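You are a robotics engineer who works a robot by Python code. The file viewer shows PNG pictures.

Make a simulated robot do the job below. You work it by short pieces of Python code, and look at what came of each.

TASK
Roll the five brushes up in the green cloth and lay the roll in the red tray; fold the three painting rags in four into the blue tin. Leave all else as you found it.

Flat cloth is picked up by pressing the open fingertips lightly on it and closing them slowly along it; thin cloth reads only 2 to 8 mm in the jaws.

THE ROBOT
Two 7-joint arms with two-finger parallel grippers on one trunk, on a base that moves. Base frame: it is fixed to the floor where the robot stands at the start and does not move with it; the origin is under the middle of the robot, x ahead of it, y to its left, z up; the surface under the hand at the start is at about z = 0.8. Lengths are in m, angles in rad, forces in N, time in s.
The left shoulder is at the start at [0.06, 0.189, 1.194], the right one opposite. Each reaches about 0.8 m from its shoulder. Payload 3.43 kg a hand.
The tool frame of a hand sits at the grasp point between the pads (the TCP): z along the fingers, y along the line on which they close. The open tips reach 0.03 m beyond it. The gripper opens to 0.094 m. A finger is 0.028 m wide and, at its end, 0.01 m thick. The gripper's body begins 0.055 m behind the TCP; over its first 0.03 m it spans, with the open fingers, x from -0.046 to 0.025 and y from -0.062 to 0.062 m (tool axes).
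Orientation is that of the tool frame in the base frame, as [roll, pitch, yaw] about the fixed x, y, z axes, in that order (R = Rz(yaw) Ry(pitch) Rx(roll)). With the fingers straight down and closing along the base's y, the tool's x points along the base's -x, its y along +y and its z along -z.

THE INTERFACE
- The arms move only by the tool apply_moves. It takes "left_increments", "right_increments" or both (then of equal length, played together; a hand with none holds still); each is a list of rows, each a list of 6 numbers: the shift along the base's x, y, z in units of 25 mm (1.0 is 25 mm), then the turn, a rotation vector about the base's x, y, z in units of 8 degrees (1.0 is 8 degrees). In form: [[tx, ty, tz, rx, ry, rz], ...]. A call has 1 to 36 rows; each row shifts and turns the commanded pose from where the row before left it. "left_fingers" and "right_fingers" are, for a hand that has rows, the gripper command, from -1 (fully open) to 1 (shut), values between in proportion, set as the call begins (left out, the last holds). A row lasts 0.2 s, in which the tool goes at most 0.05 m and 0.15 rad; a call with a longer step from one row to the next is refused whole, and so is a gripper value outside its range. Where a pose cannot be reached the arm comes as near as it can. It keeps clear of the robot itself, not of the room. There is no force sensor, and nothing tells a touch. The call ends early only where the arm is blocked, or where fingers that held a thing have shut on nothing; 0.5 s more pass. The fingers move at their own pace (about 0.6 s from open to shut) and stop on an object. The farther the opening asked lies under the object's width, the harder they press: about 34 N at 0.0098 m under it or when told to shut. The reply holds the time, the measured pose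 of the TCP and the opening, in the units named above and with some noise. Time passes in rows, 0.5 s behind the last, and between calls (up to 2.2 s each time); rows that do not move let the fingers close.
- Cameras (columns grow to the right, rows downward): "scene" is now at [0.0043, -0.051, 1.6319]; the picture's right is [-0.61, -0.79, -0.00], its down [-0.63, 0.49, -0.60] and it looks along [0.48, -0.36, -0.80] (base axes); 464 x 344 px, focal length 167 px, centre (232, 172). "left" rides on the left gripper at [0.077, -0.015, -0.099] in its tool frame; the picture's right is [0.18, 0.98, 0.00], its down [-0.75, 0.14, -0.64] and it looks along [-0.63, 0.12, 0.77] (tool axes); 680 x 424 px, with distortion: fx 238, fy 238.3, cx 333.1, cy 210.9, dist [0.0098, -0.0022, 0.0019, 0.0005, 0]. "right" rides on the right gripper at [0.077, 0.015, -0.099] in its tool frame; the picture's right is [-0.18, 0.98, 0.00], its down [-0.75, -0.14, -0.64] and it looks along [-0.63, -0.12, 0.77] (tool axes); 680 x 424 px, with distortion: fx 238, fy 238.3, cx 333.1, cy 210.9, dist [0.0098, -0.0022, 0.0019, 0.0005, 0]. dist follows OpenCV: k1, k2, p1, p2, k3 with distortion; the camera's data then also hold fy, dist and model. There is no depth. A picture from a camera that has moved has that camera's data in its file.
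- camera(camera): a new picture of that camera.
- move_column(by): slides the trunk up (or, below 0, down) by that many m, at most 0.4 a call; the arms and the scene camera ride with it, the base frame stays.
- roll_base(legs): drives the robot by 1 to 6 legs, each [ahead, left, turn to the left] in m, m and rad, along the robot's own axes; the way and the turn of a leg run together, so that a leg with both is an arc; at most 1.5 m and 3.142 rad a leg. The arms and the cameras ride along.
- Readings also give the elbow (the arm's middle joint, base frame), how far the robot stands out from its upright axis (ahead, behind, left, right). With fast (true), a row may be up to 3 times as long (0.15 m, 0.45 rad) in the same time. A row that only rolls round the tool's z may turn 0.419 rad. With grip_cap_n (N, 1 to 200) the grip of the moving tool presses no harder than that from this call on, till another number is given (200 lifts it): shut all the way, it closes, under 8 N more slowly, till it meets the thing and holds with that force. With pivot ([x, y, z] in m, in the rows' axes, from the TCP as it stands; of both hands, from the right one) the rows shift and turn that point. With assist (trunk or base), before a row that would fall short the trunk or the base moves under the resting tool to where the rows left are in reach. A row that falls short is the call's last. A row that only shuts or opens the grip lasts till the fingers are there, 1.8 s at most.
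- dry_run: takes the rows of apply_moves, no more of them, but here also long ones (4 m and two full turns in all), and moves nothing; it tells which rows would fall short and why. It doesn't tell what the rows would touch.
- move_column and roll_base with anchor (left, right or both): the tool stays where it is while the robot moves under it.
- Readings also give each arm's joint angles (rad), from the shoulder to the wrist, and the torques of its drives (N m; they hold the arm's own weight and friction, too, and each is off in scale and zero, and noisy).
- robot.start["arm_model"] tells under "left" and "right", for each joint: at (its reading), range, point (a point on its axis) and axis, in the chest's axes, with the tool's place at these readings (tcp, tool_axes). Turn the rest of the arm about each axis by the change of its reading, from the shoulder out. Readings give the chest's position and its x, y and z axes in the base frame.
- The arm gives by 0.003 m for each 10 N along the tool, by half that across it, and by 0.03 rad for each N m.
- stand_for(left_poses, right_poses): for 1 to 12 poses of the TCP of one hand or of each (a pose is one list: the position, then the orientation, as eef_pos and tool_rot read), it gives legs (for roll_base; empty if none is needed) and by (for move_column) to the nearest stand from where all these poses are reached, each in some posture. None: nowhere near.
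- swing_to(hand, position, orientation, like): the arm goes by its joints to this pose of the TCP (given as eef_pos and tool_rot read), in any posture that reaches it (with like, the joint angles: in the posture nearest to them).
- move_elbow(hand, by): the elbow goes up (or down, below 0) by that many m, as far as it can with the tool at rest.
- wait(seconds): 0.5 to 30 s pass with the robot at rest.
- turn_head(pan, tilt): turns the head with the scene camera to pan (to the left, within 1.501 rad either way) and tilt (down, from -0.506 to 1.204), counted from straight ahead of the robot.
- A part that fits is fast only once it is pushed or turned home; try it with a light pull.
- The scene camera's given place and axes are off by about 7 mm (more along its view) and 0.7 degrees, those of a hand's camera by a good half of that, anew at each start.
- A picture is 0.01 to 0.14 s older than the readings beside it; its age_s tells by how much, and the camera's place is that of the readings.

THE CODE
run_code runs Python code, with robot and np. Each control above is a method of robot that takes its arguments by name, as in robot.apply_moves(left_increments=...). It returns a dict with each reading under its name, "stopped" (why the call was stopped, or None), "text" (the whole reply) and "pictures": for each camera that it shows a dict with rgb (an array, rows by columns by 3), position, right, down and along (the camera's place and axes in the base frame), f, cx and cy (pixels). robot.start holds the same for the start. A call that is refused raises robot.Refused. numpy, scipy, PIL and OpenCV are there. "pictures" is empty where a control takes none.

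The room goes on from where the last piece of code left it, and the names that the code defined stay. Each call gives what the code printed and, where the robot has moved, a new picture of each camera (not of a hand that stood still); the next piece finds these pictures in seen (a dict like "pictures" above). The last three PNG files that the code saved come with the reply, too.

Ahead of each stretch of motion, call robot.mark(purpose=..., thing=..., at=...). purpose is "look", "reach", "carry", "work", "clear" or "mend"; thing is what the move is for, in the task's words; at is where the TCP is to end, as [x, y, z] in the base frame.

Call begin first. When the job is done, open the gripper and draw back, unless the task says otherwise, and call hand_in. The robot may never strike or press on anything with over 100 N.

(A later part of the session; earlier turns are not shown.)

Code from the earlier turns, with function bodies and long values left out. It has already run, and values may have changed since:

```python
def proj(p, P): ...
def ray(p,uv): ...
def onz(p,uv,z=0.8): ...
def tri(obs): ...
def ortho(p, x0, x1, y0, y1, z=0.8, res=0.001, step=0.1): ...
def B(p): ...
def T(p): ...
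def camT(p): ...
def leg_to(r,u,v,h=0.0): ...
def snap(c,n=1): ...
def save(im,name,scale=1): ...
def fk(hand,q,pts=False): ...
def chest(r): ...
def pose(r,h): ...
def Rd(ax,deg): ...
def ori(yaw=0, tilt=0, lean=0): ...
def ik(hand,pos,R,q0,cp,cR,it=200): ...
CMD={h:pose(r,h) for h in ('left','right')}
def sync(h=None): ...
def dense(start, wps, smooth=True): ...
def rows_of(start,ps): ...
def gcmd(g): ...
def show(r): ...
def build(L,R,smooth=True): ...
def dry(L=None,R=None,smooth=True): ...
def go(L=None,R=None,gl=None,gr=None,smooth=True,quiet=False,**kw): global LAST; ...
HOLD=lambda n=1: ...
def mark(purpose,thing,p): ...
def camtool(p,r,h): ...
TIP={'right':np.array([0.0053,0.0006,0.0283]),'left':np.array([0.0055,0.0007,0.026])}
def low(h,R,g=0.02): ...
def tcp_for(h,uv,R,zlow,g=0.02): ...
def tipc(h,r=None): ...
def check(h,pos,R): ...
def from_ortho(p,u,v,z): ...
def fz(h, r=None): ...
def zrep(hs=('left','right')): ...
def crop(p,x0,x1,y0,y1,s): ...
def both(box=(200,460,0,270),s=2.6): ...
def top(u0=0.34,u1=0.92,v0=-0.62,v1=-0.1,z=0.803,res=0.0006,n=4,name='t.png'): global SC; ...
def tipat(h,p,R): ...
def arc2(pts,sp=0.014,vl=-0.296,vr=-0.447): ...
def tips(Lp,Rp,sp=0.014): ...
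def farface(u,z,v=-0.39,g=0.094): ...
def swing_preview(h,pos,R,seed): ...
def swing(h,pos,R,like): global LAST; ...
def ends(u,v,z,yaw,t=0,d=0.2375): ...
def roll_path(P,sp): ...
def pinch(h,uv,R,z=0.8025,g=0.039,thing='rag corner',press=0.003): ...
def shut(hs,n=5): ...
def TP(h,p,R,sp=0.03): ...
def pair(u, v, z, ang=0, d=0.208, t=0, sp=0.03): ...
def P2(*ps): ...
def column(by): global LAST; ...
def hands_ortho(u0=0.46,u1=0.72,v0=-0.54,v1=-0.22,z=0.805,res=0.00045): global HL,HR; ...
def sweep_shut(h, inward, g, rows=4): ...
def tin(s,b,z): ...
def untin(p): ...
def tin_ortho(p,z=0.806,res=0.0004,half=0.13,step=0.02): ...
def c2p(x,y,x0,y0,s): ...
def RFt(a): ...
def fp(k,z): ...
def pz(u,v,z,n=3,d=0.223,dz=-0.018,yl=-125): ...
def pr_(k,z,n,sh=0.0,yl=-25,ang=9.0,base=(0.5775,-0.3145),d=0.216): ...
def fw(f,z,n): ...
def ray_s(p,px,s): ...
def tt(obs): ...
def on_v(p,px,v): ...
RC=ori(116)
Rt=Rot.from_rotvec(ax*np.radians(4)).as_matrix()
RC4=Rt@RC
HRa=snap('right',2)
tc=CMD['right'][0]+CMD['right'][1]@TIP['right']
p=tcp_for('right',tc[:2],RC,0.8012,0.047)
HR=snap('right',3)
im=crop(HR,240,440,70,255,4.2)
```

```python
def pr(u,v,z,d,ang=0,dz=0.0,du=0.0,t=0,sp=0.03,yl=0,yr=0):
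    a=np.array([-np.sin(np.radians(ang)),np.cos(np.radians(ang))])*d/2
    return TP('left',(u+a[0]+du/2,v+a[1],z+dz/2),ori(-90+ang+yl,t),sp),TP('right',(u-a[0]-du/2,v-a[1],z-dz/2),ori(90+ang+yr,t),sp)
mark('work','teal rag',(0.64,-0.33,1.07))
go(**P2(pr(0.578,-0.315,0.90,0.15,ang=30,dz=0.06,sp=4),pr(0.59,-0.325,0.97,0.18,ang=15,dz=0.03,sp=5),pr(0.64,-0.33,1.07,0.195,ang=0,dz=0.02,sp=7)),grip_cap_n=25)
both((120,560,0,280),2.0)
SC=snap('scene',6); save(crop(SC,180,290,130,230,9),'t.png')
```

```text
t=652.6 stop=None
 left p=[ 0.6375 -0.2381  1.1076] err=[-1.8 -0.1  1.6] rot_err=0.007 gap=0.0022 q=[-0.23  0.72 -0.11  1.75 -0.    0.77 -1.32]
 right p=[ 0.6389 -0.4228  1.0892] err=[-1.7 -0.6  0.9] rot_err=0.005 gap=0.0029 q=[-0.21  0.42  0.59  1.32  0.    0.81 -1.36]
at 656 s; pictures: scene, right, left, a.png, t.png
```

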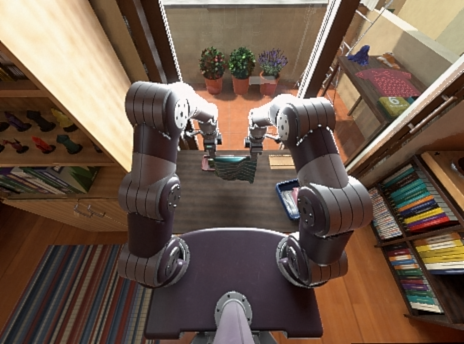

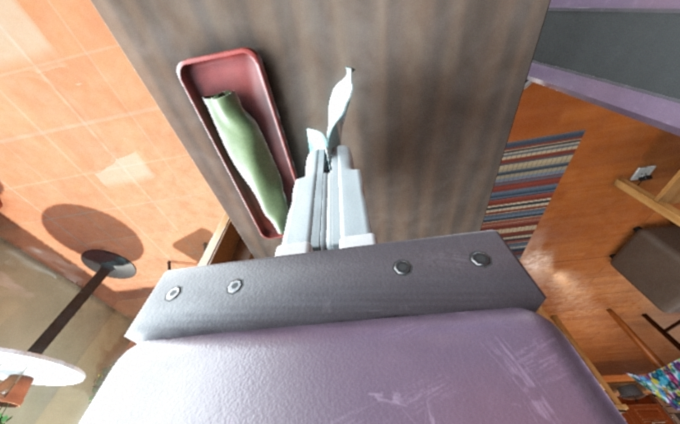

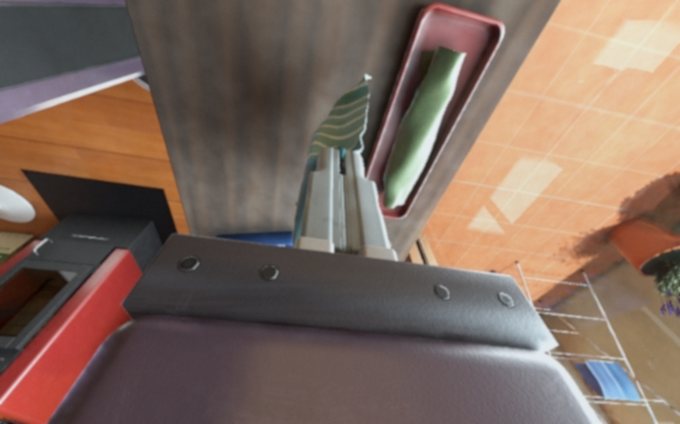

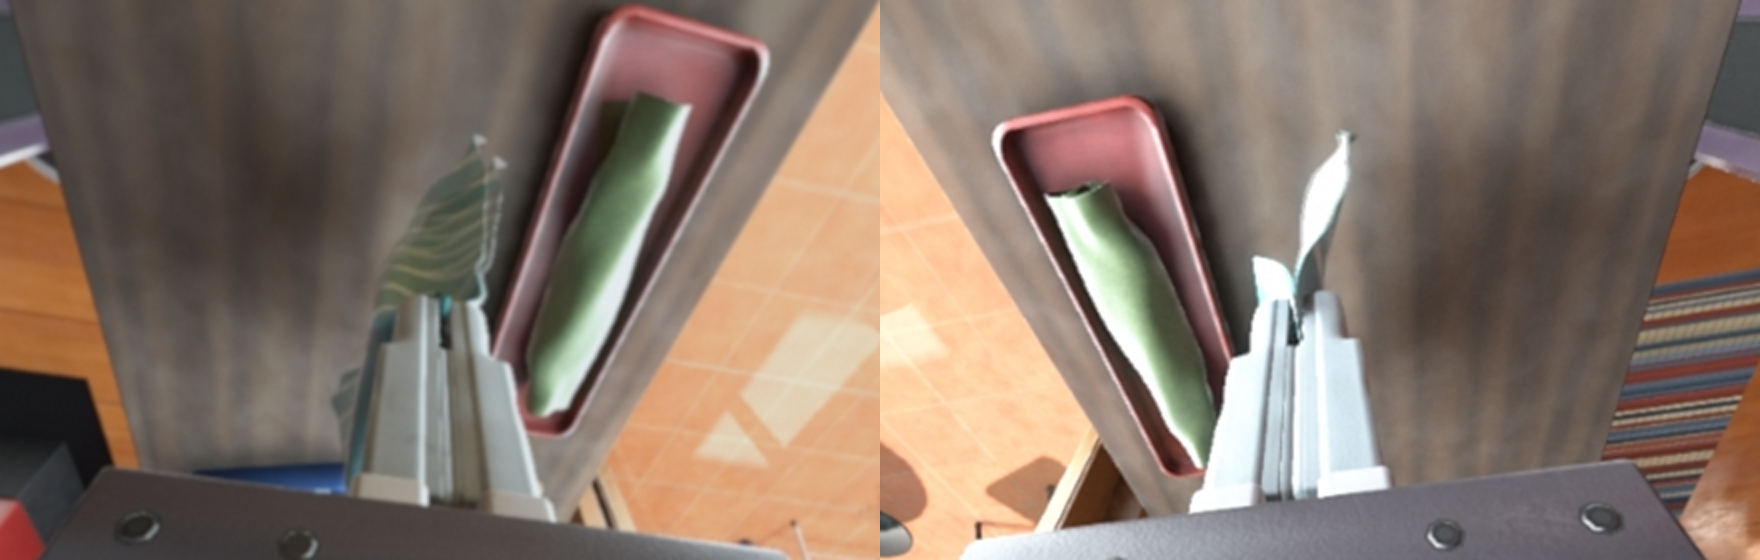

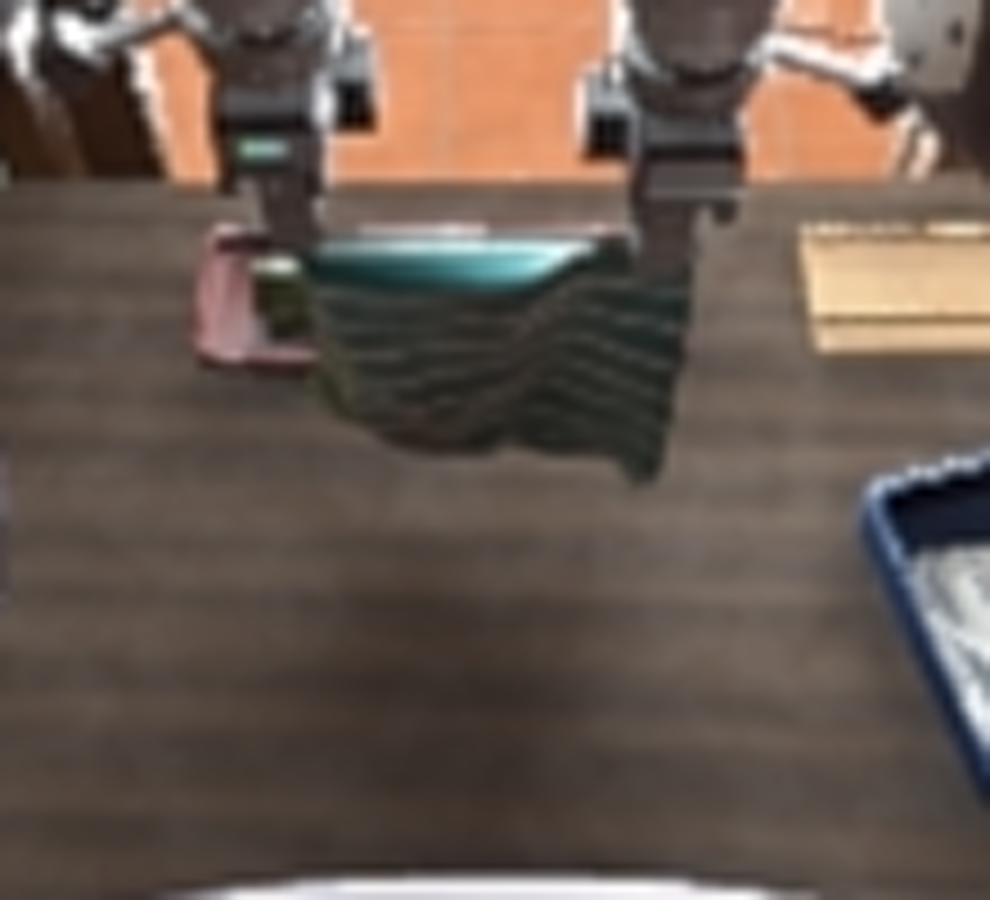

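```python
SC=snap('scene',14); HL=snap('left',2); HR=snap('right',2)
im=crop(SC,205,265,145,195,18); save((255*np.clip(im/170.,0,1)**0.7).astype(np.uint8),'t.png')
save(np.hstack([crop(HL,280,400,50,200,6),crop(HR,280,400,50,200,6)]),'a.png')
```

```text
at 656 s; pictures: t.png, a.png
```

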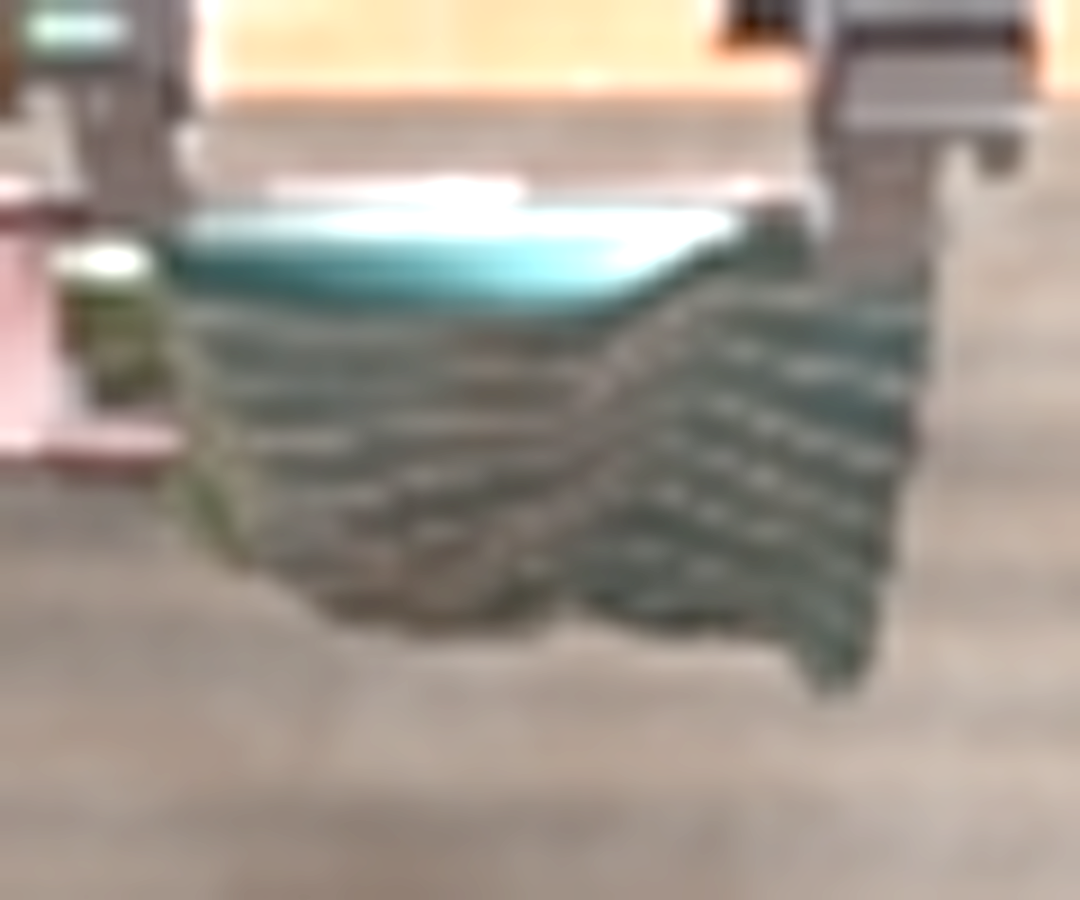

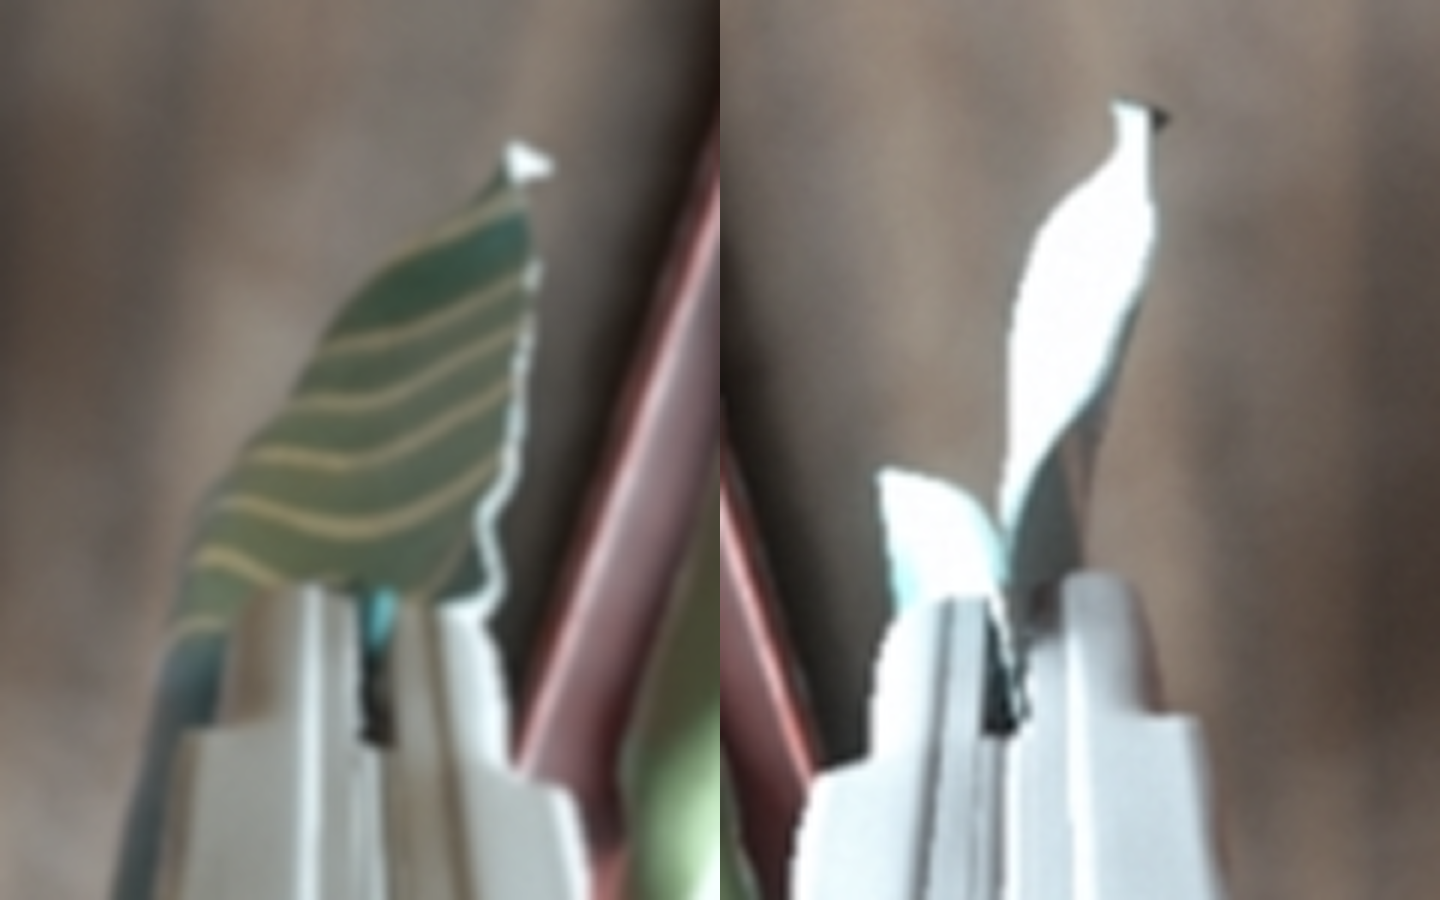

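```python
print('L',tri([(HL,c2p(520,150,280,50,6)),(SC,c2p(185,500,205,145,18))]))
print('R',tri([(HR,c2p(1135-720,105,280,50,6)),(SC,c2p(840,690,205,145,18))]))
print(tipc('left'),tipc('right'))
for xy in [(250,565),(430,640),(560,605),(780,645)]:
    print(xy,np.round(onz(SC,c2p(*xy,205,145,18),0.86),3))
```

```text
L (array([ 0.67978358, -0.21917961,  0.86858564]), [array([1.6, 7.5]), array([-1.3,  0.8])])
R (array([ 0.618994  , -0.43976106,  0.85520156]), [array([-1.6,  5.5]), array([1. , 0.5])])
[ 0.63823165 -0.23249001  1.08161776] [ 0.63841767 -0.42814064  1.06089803]
(250, 565) [ 0.666 -0.248  0.86 ]
(430, 640) [ 0.638 -0.306  0.86 ]
(560, 605) [ 0.651 -0.347  0.86 ]
(780, 645) [ 0.636 -0.416  0.86 ]
at 656 s; pictures: none, as the robot has not moved
```

```python
d=0.202; v0=-0.33
mark('work','teal rag',(0.45,v0,0.865))
go(**P2(pr(0.668,v0,1.04,d,dz=0.01,sp=4,yl=12),pr(0.668,v0,1.018,d,dz=0.01,sp=2,yl=12),pr(0.65,v0,0.997,d,dz=0.01,sp=2,yl=12),pr(0.59,v0,0.95,d,dz=0.008,du=-0.004,sp=4,yl=10),pr(0.52,v0,0.90,d,dz=0.004,du=-0.008,sp=4,yl=5),pr(0.46,v0,0.868,d,du=-0.01,sp=4,t=-3)),grip_cap_n=25)
hands_ortho(0.42,0.72,-0.49,-0.17,res=0.0004)
top(0.36,0.76,-0.55,-0.1,res=0.0005)
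```

```text
t=661.0 stop=None
 left p=[ 0.4532 -0.2345  0.8947] err=[-2.5 -0.   0.7] rot_err=0.005 gap=0.0022 q=[-0.37  0.94  0.27  2.12 -0.13 -0.14 -1.07]
 right p=[ 0.4658 -0.4268  0.8973] err=[-1.3 -1.1  1.1] rot_err=0.010 gap=0.0029 q=[-0.32  0.46  1.06  1.57  0.16  0.09 -1.42]
at 661 s; pictures: scene, right, left, a.png, t.png
```

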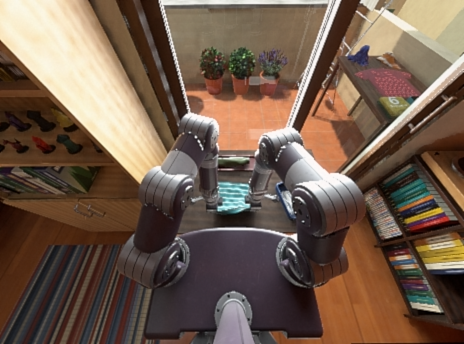

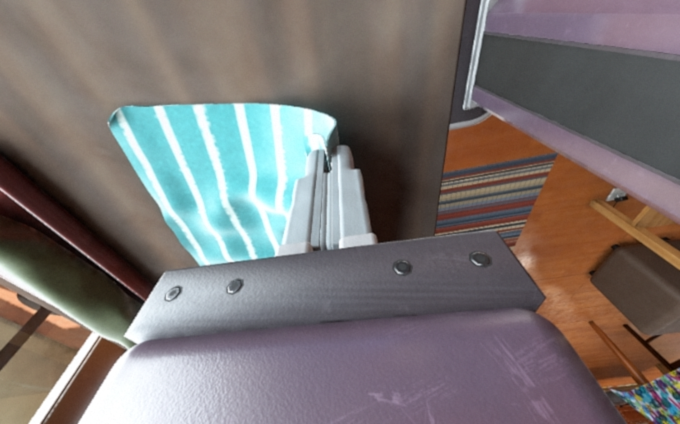

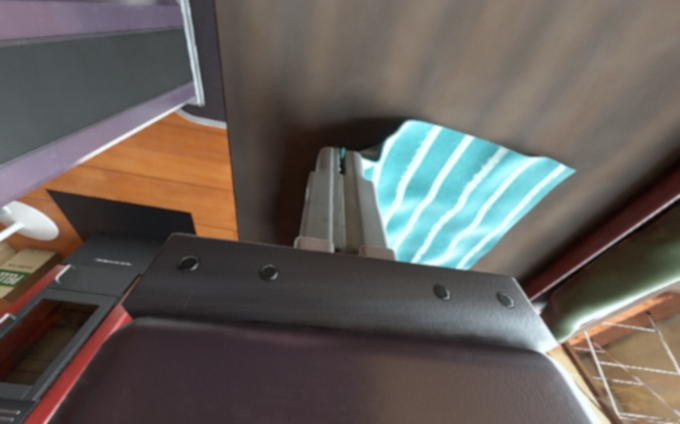

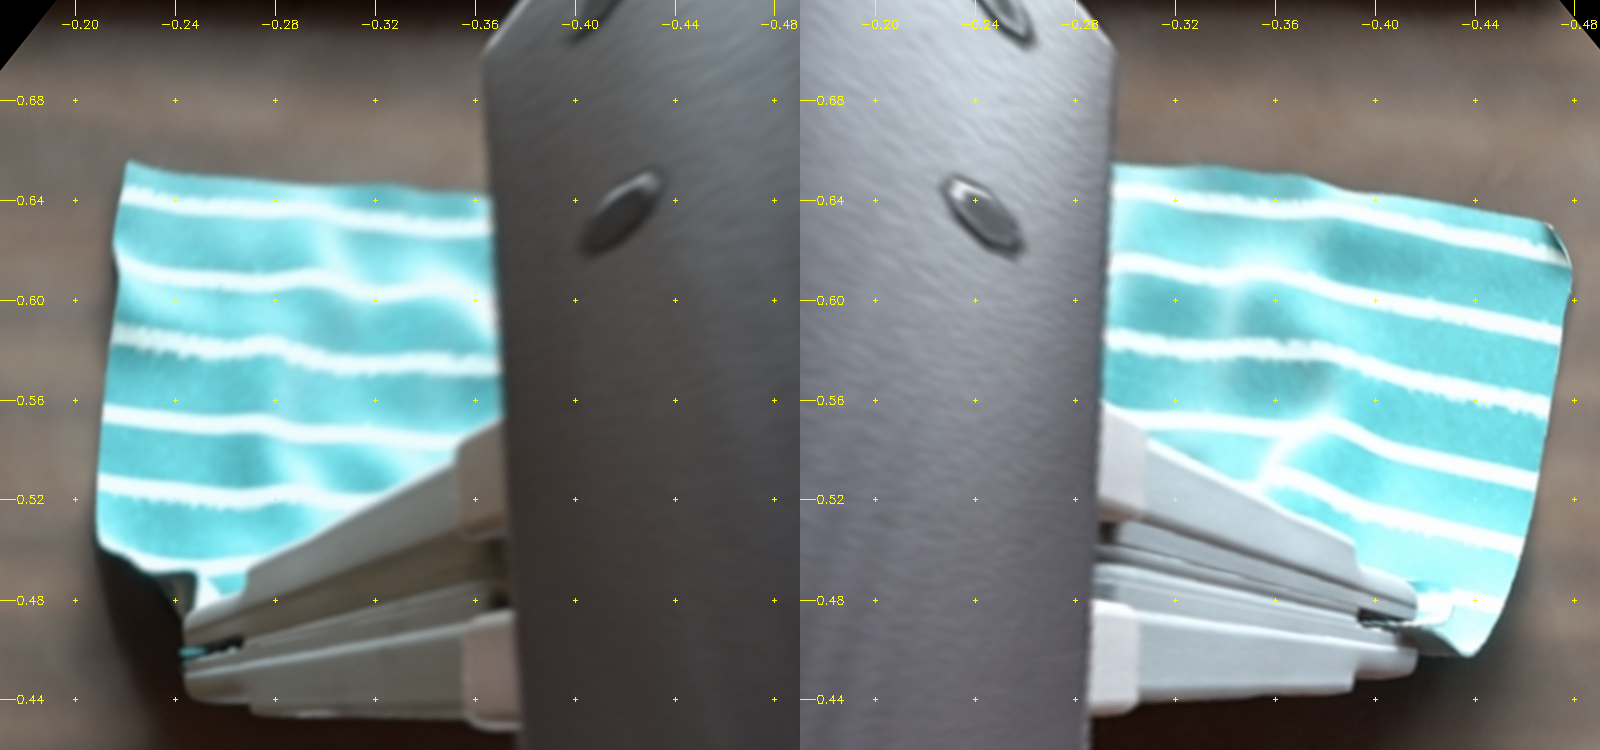

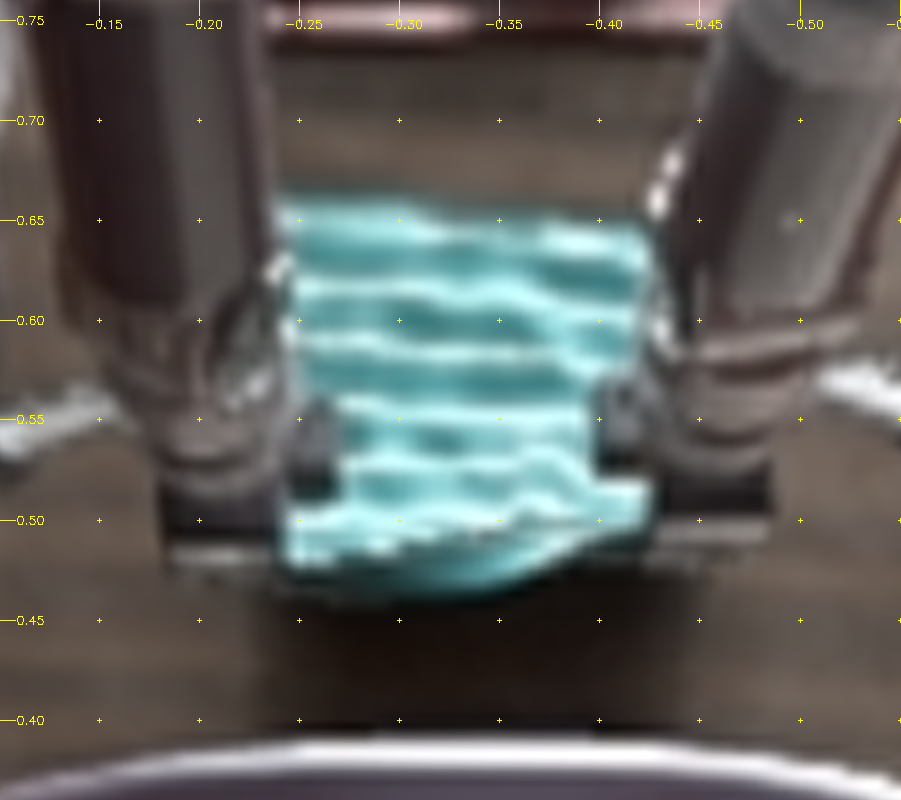

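```python
RLq=ori(-95); RRq=ori(85)
mark('work','teal rag',(0.61,-0.24,0.832))
L=[TP('left',(0.475,-0.227,0.878),ori(-92,-2),2),TP('left',(0.525,-0.229,0.886),RLq,3),TP('left',(0.578,-0.234,0.868),RLq,3),TP('left',(0.612,-0.238,0.832),RLq,4)]
R=[TP('right',(0.472,-0.435,0.872),ori(88,-2),2),TP('right',(0.51,-0.44,0.875),RRq,3),TP('right',(0.553,-0.444,0.86),RRq,3),TP('right',(0.581,-0.447,0.83),RRq,4)]
go(L=L,R=R,grip_cap_n=25)
hands_ortho(0.46,0.70,-0.50,-0.18,res=0.0004)
both((160,500,0,270),2.5); 
import shutil; shutil.copy('a.png','b.png')
save(np.hstack([ortho(HL,0.46,0.70,-0.50,-0.18,z=0.805,res=0.0004,step=0.04),ortho(HR,0.46,0.70,-0.50,-0.18,z=0.805,res=0.0004,step=0.04)]),'a.png')
top(0.42,0.72,-0.52,-0.16,res=0.0004)
```

```text
t=664.0 stop=None
 left p=[ 0.6076 -0.245   0.8588] err=[-3.3 -1.6  0.8] rot_err=0.008 gap=0.0018 q=[-0.26  1.22  0.07  1.6   0.01  0.24 -1.4 ]
 right p=[ 0.58   -0.4418  0.8596] err=[-2.1 -0.   1.3] rot_err=0.007 gap=0.0025 q=[-0.2   0.83  0.81  1.24 -0.01  0.26 -1.29]
at 664 s; pictures: scene, right, left, b.png, a.png, t.png
```

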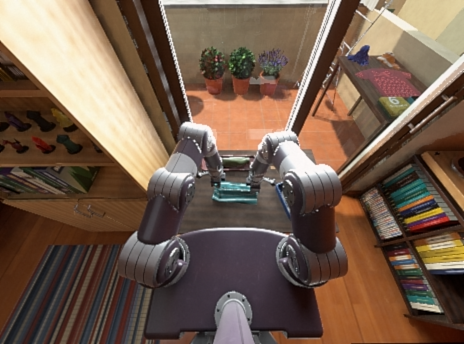

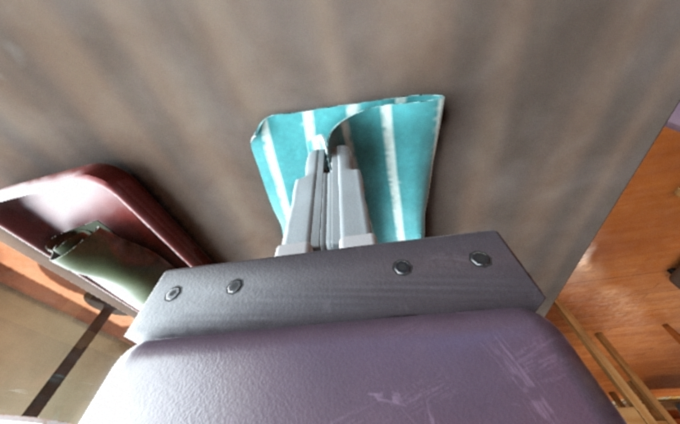

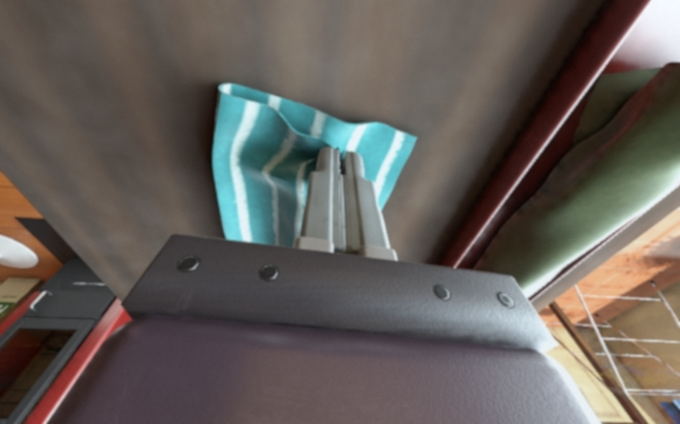

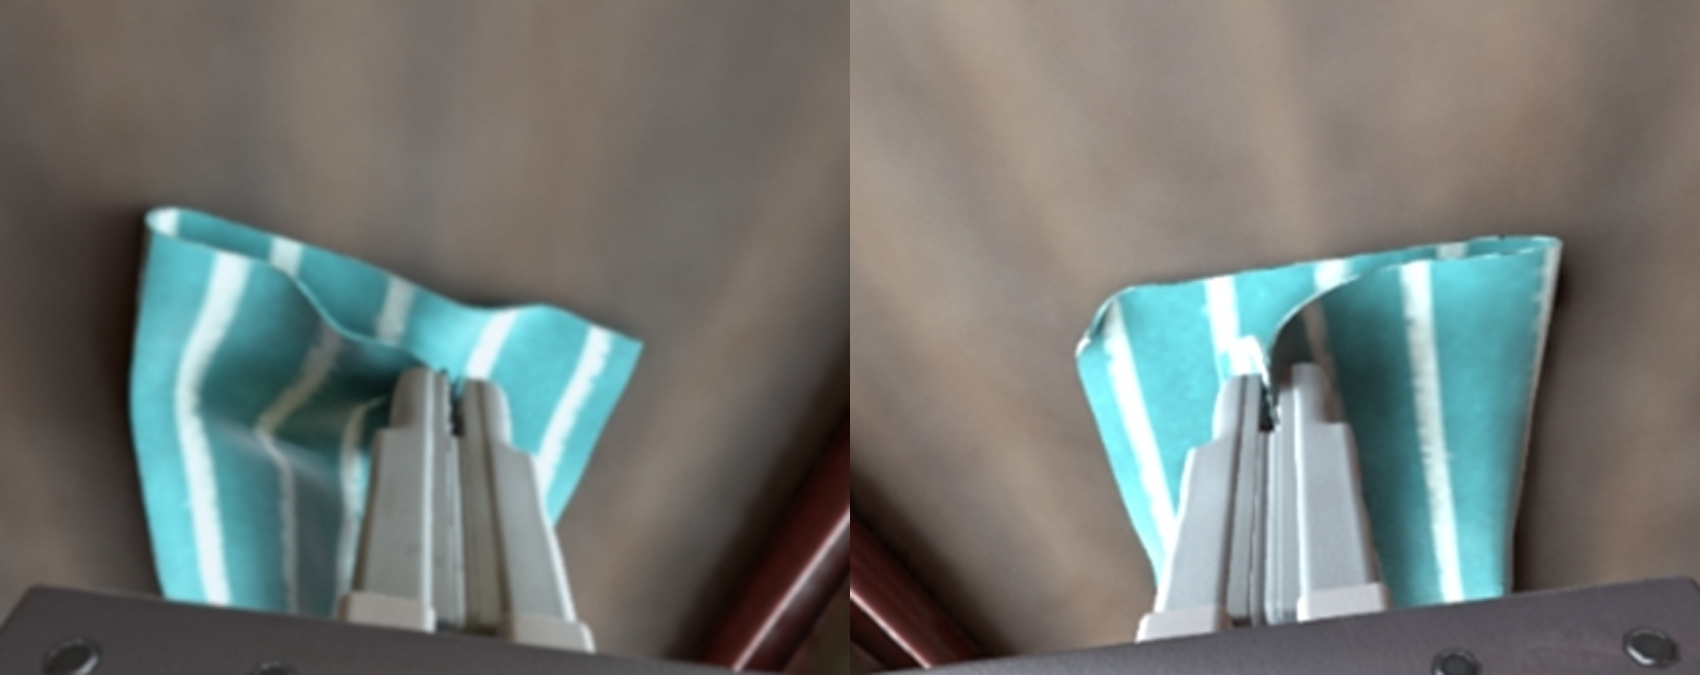

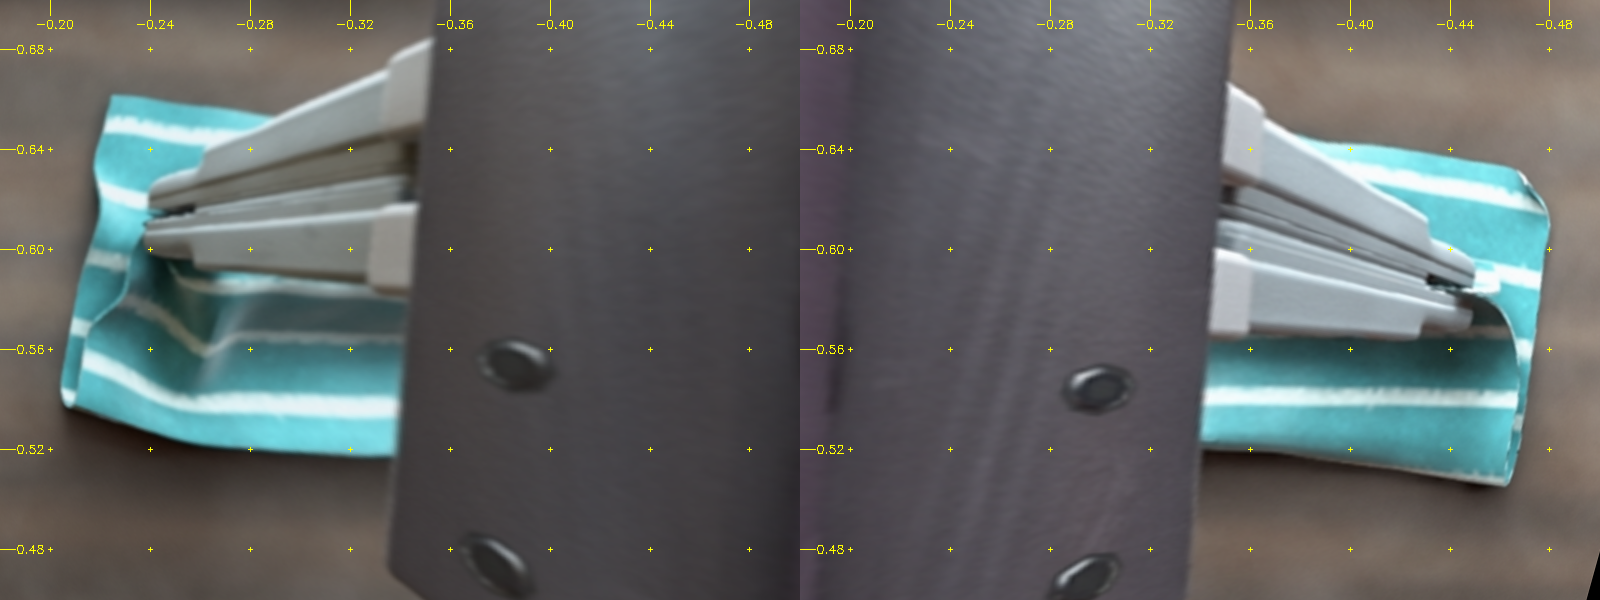

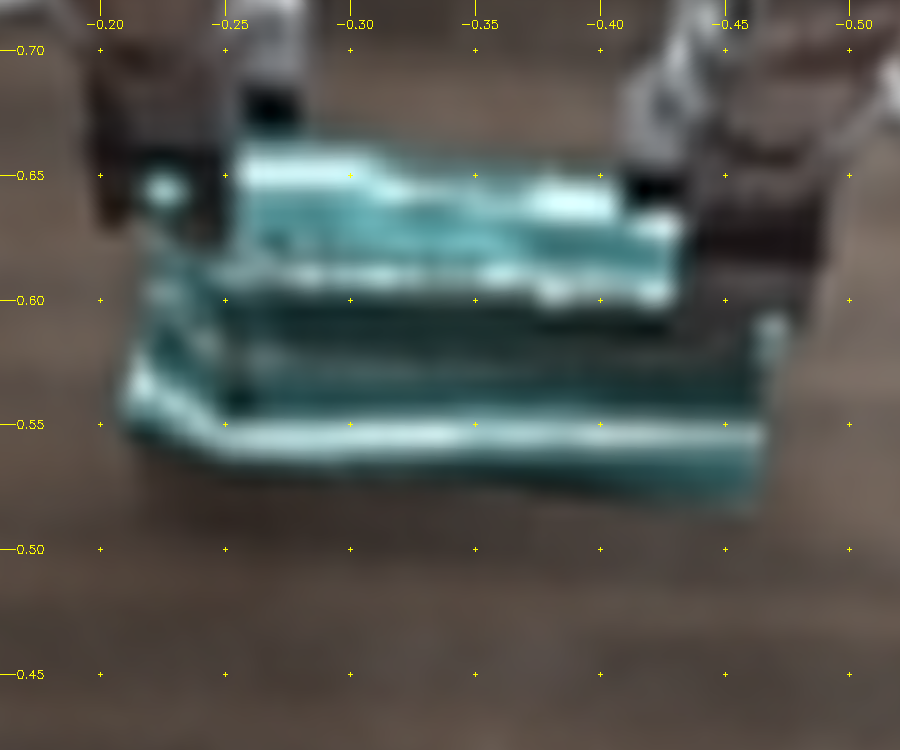

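```python
a_=np.array([0.996,-0.09])
mark('clear','teal rag',(0.62,-0.236,0.87))
pl=np.array([0.613,-0.235]); prr=np.array([0.584,-0.448])
go(L=[TP('left',(*pl,0.8115),RLq,3)],R=[TP('right',(*prr,0.8105),RRq,3)],quiet=True)
go(L=[TP('left',(*(pl+a_*0.008),0.8115),RLq,2)],R=[TP('right',(*(prr+a_*0.008),0.8105),RRq,2)],gl=0.018,gr=0.018,grip_cap_n=200,quiet=True)
go(L=[TP('left',(*(pl+a_*0.016),0.8115),RLq,2)],R=[TP('right',(*(prr+a_*0.02),0.8105),RRq,2)],gl=0.034,gr=0.044)
both((160,500,0,270),2.5)
top(0.42,0.72,-0.52,-0.16,res=0.0004)
```

```text
t=666.6 stop=None
 left p=[ 0.6254 -0.2413  0.8384] err=[-2.4  0.6  0.9] rot_err=0.005 gap=0.0338 q=[-0.25  1.31  0.05  1.48 -0.01  0.29 -1.4 ]
 right p=[ 0.6027 -0.4455  0.8395] err=[-2.3 -0.9  0.7] rot_err=0.006 gap=0.0436 q=[-0.18  0.95  0.74  1.13 -0.02  0.31 -1.3 ]
at 667 s; pictures: scene, right, left, a.png, t.png
```

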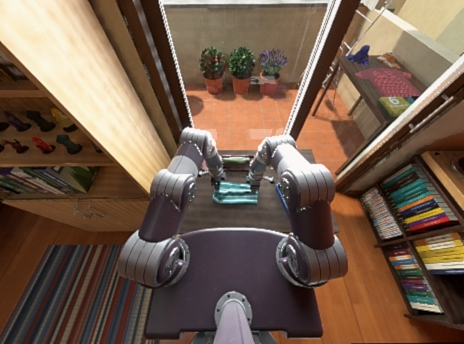

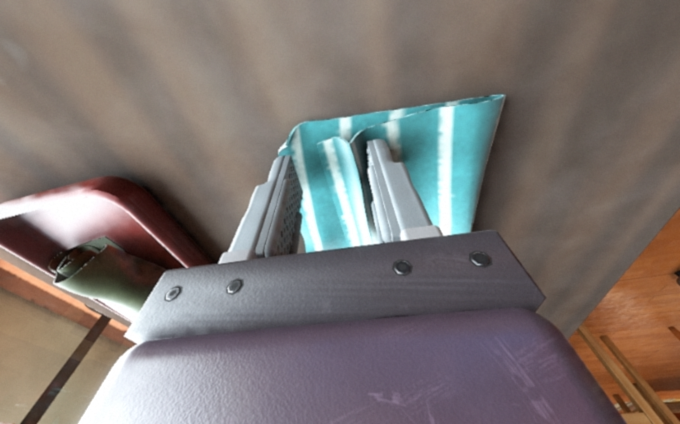

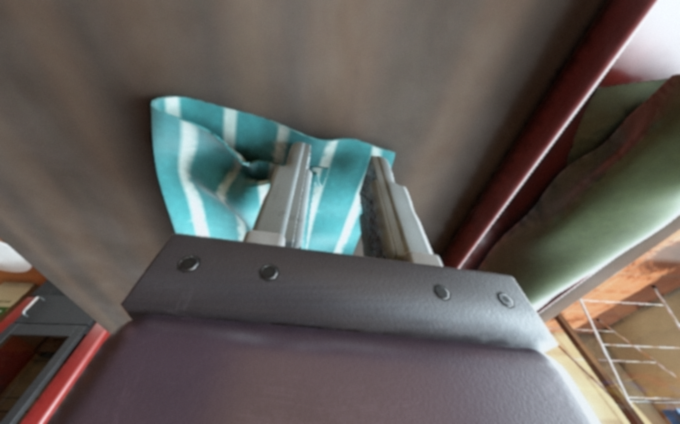

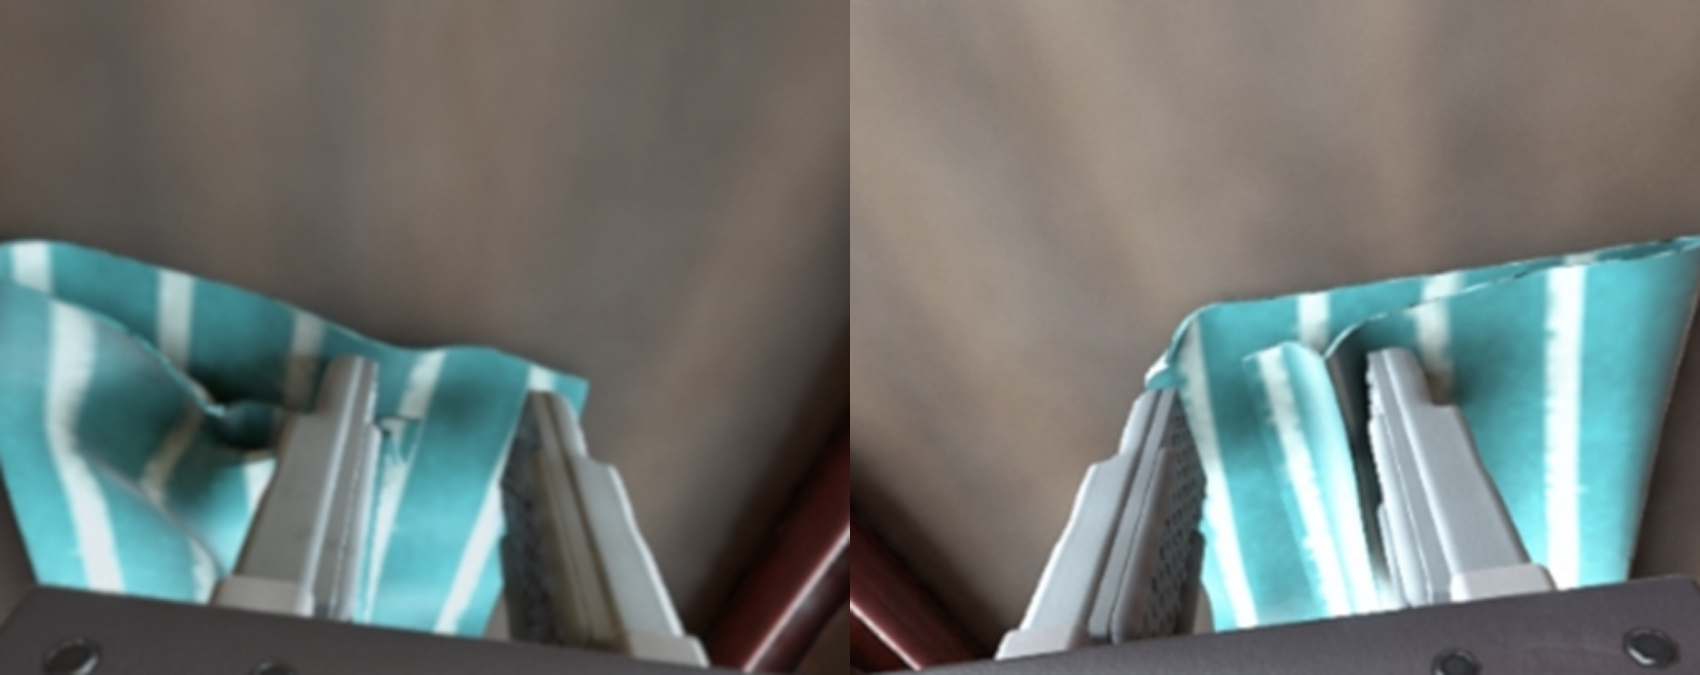

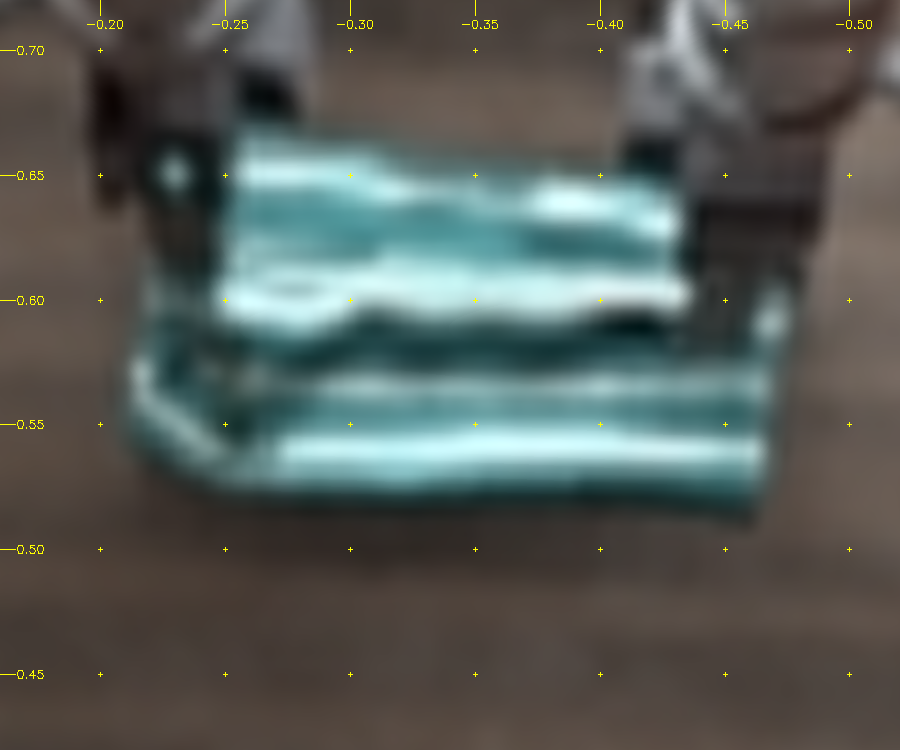

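```python
go(L=[TP('left',(*(pl+a_*0.018),0.85),RLq,3)],R=[TP('right',(*(prr+a_*0.022),0.85),RRq,3)])
both((160,500,0,270),2.5); shutil.copy('a.png','b.png')
hands_ortho(0.48,0.69,-0.50,-0.18,res=0.0004)
top(0.42,0.72,-0.52,-0.16,res=0.0004)
```

```text
t=667.7 stop=None
 left p=[ 0.6274 -0.2418  0.8771] err=[-2.4  0.2  1.1] rot_err=0.005 gap=0.0338 q=[-0.25  1.2   0.05  1.56 -0.01  0.32 -1.4 ]
 right p=[ 0.605  -0.4457  0.8793] err=[-2. -1.  1.] rot_err=0.006 gap=0.0436 q=[-0.18  0.83  0.75  1.22 -0.02  0.35 -1.3 ]
at 668 s; pictures: scene, right, left, b.png, a.png, t.png
```

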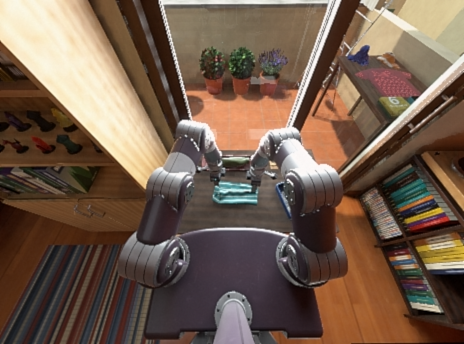

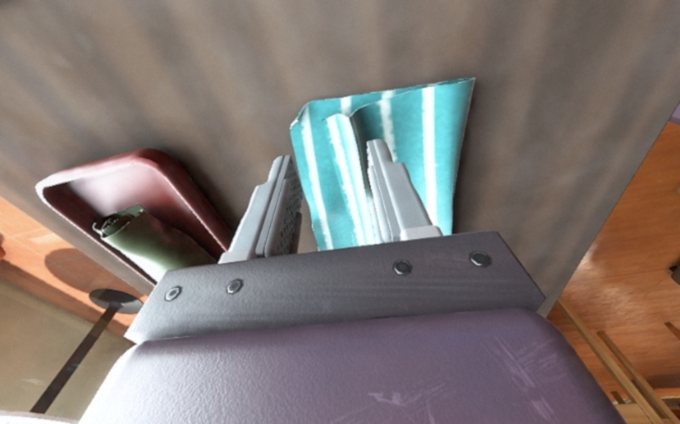

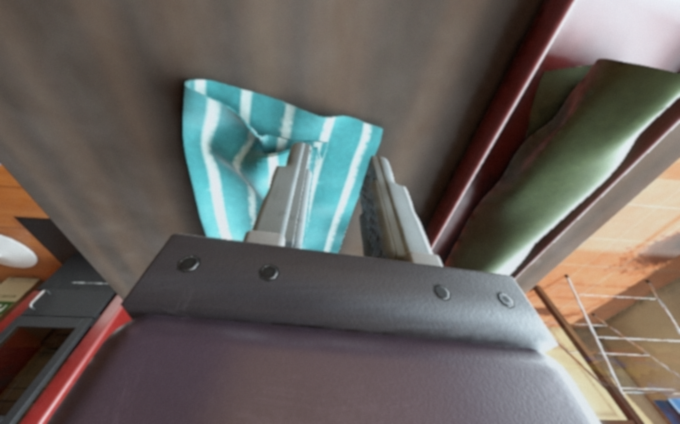

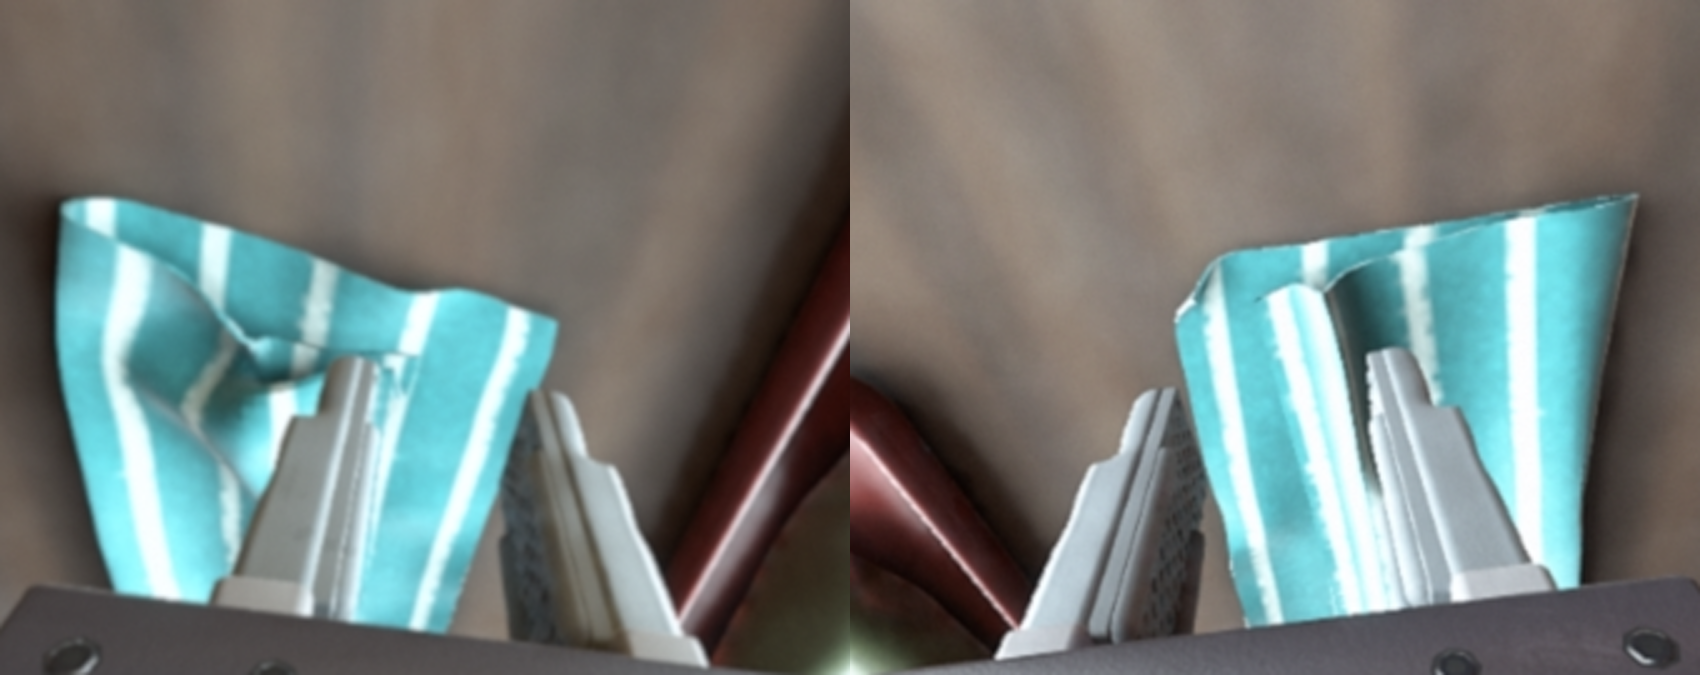

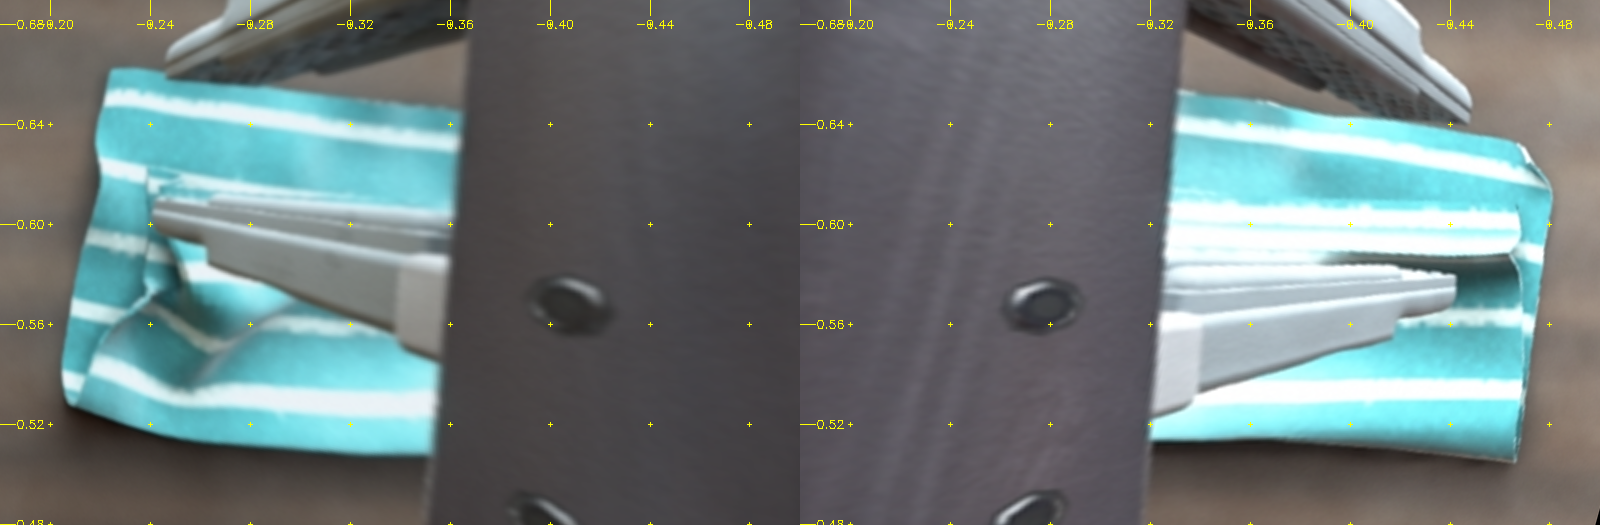

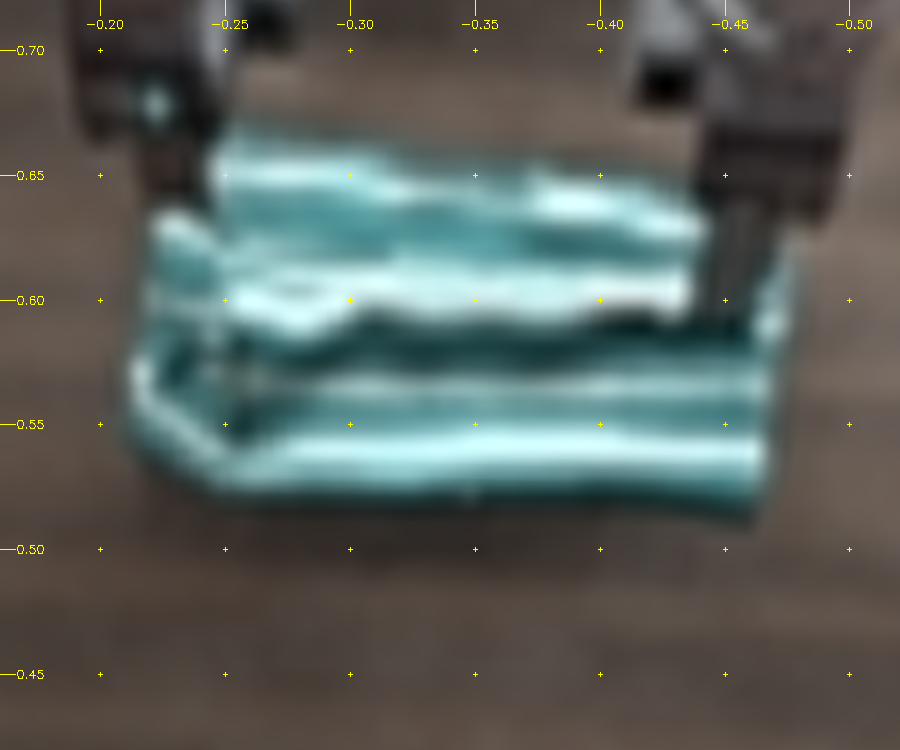

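```python
RLs=ori(-92,0.7); RRs=ori(87,0.7)
pL=tcp_for('left',(0.5818,-0.272),RLs,0.8032,0.042); pR=tcp_for('right',(0.5848,-0.443),RRs,0.8043,0.03)
mark('work','teal rag',pR)
go(L=[(pL+[0,0,0.022],RLs,3),(pL+[0,0,0.006],RLs,2),(pL,RLs,2)],R=[(pR+[0,0,0.022],RRs,3),(pR+[0,0,0.006],RRs,2),(pR,RRs,2)],gl=0.042,gr=0.03)
zrep()
both((160,500,0,270),2.5)
```

```text
t=669.5 stop=None
 left p=[ 0.5782 -0.2783  0.8313] err=[-2.4 -0.8  1.8] rot_err=0.006 gap=0.0418 q=[-0.37  1.26  0.13  1.58 -0.05  0.16 -1.18]
 right p=[ 0.5832 -0.4392  0.8349] err=[-2.1 -1.5  2. ] rot_err=0.007 gap=0.0295 q=[-0.2   0.92  0.79  1.18 -0.04  0.23 -1.28]
left low cmd 0.8033 meas 0.8051 (array([-0.4 , -0.25, -0.08]), array([-10.88,  -5.76,  -0.72]))
right low cmd 0.8044 meas 0.8062 (array([-0.38, -0.25, -0.1 ]), array([-11.85,  -7.22,  -2.21]))
at 670 s; pictures: scene, right, left, a.png
```

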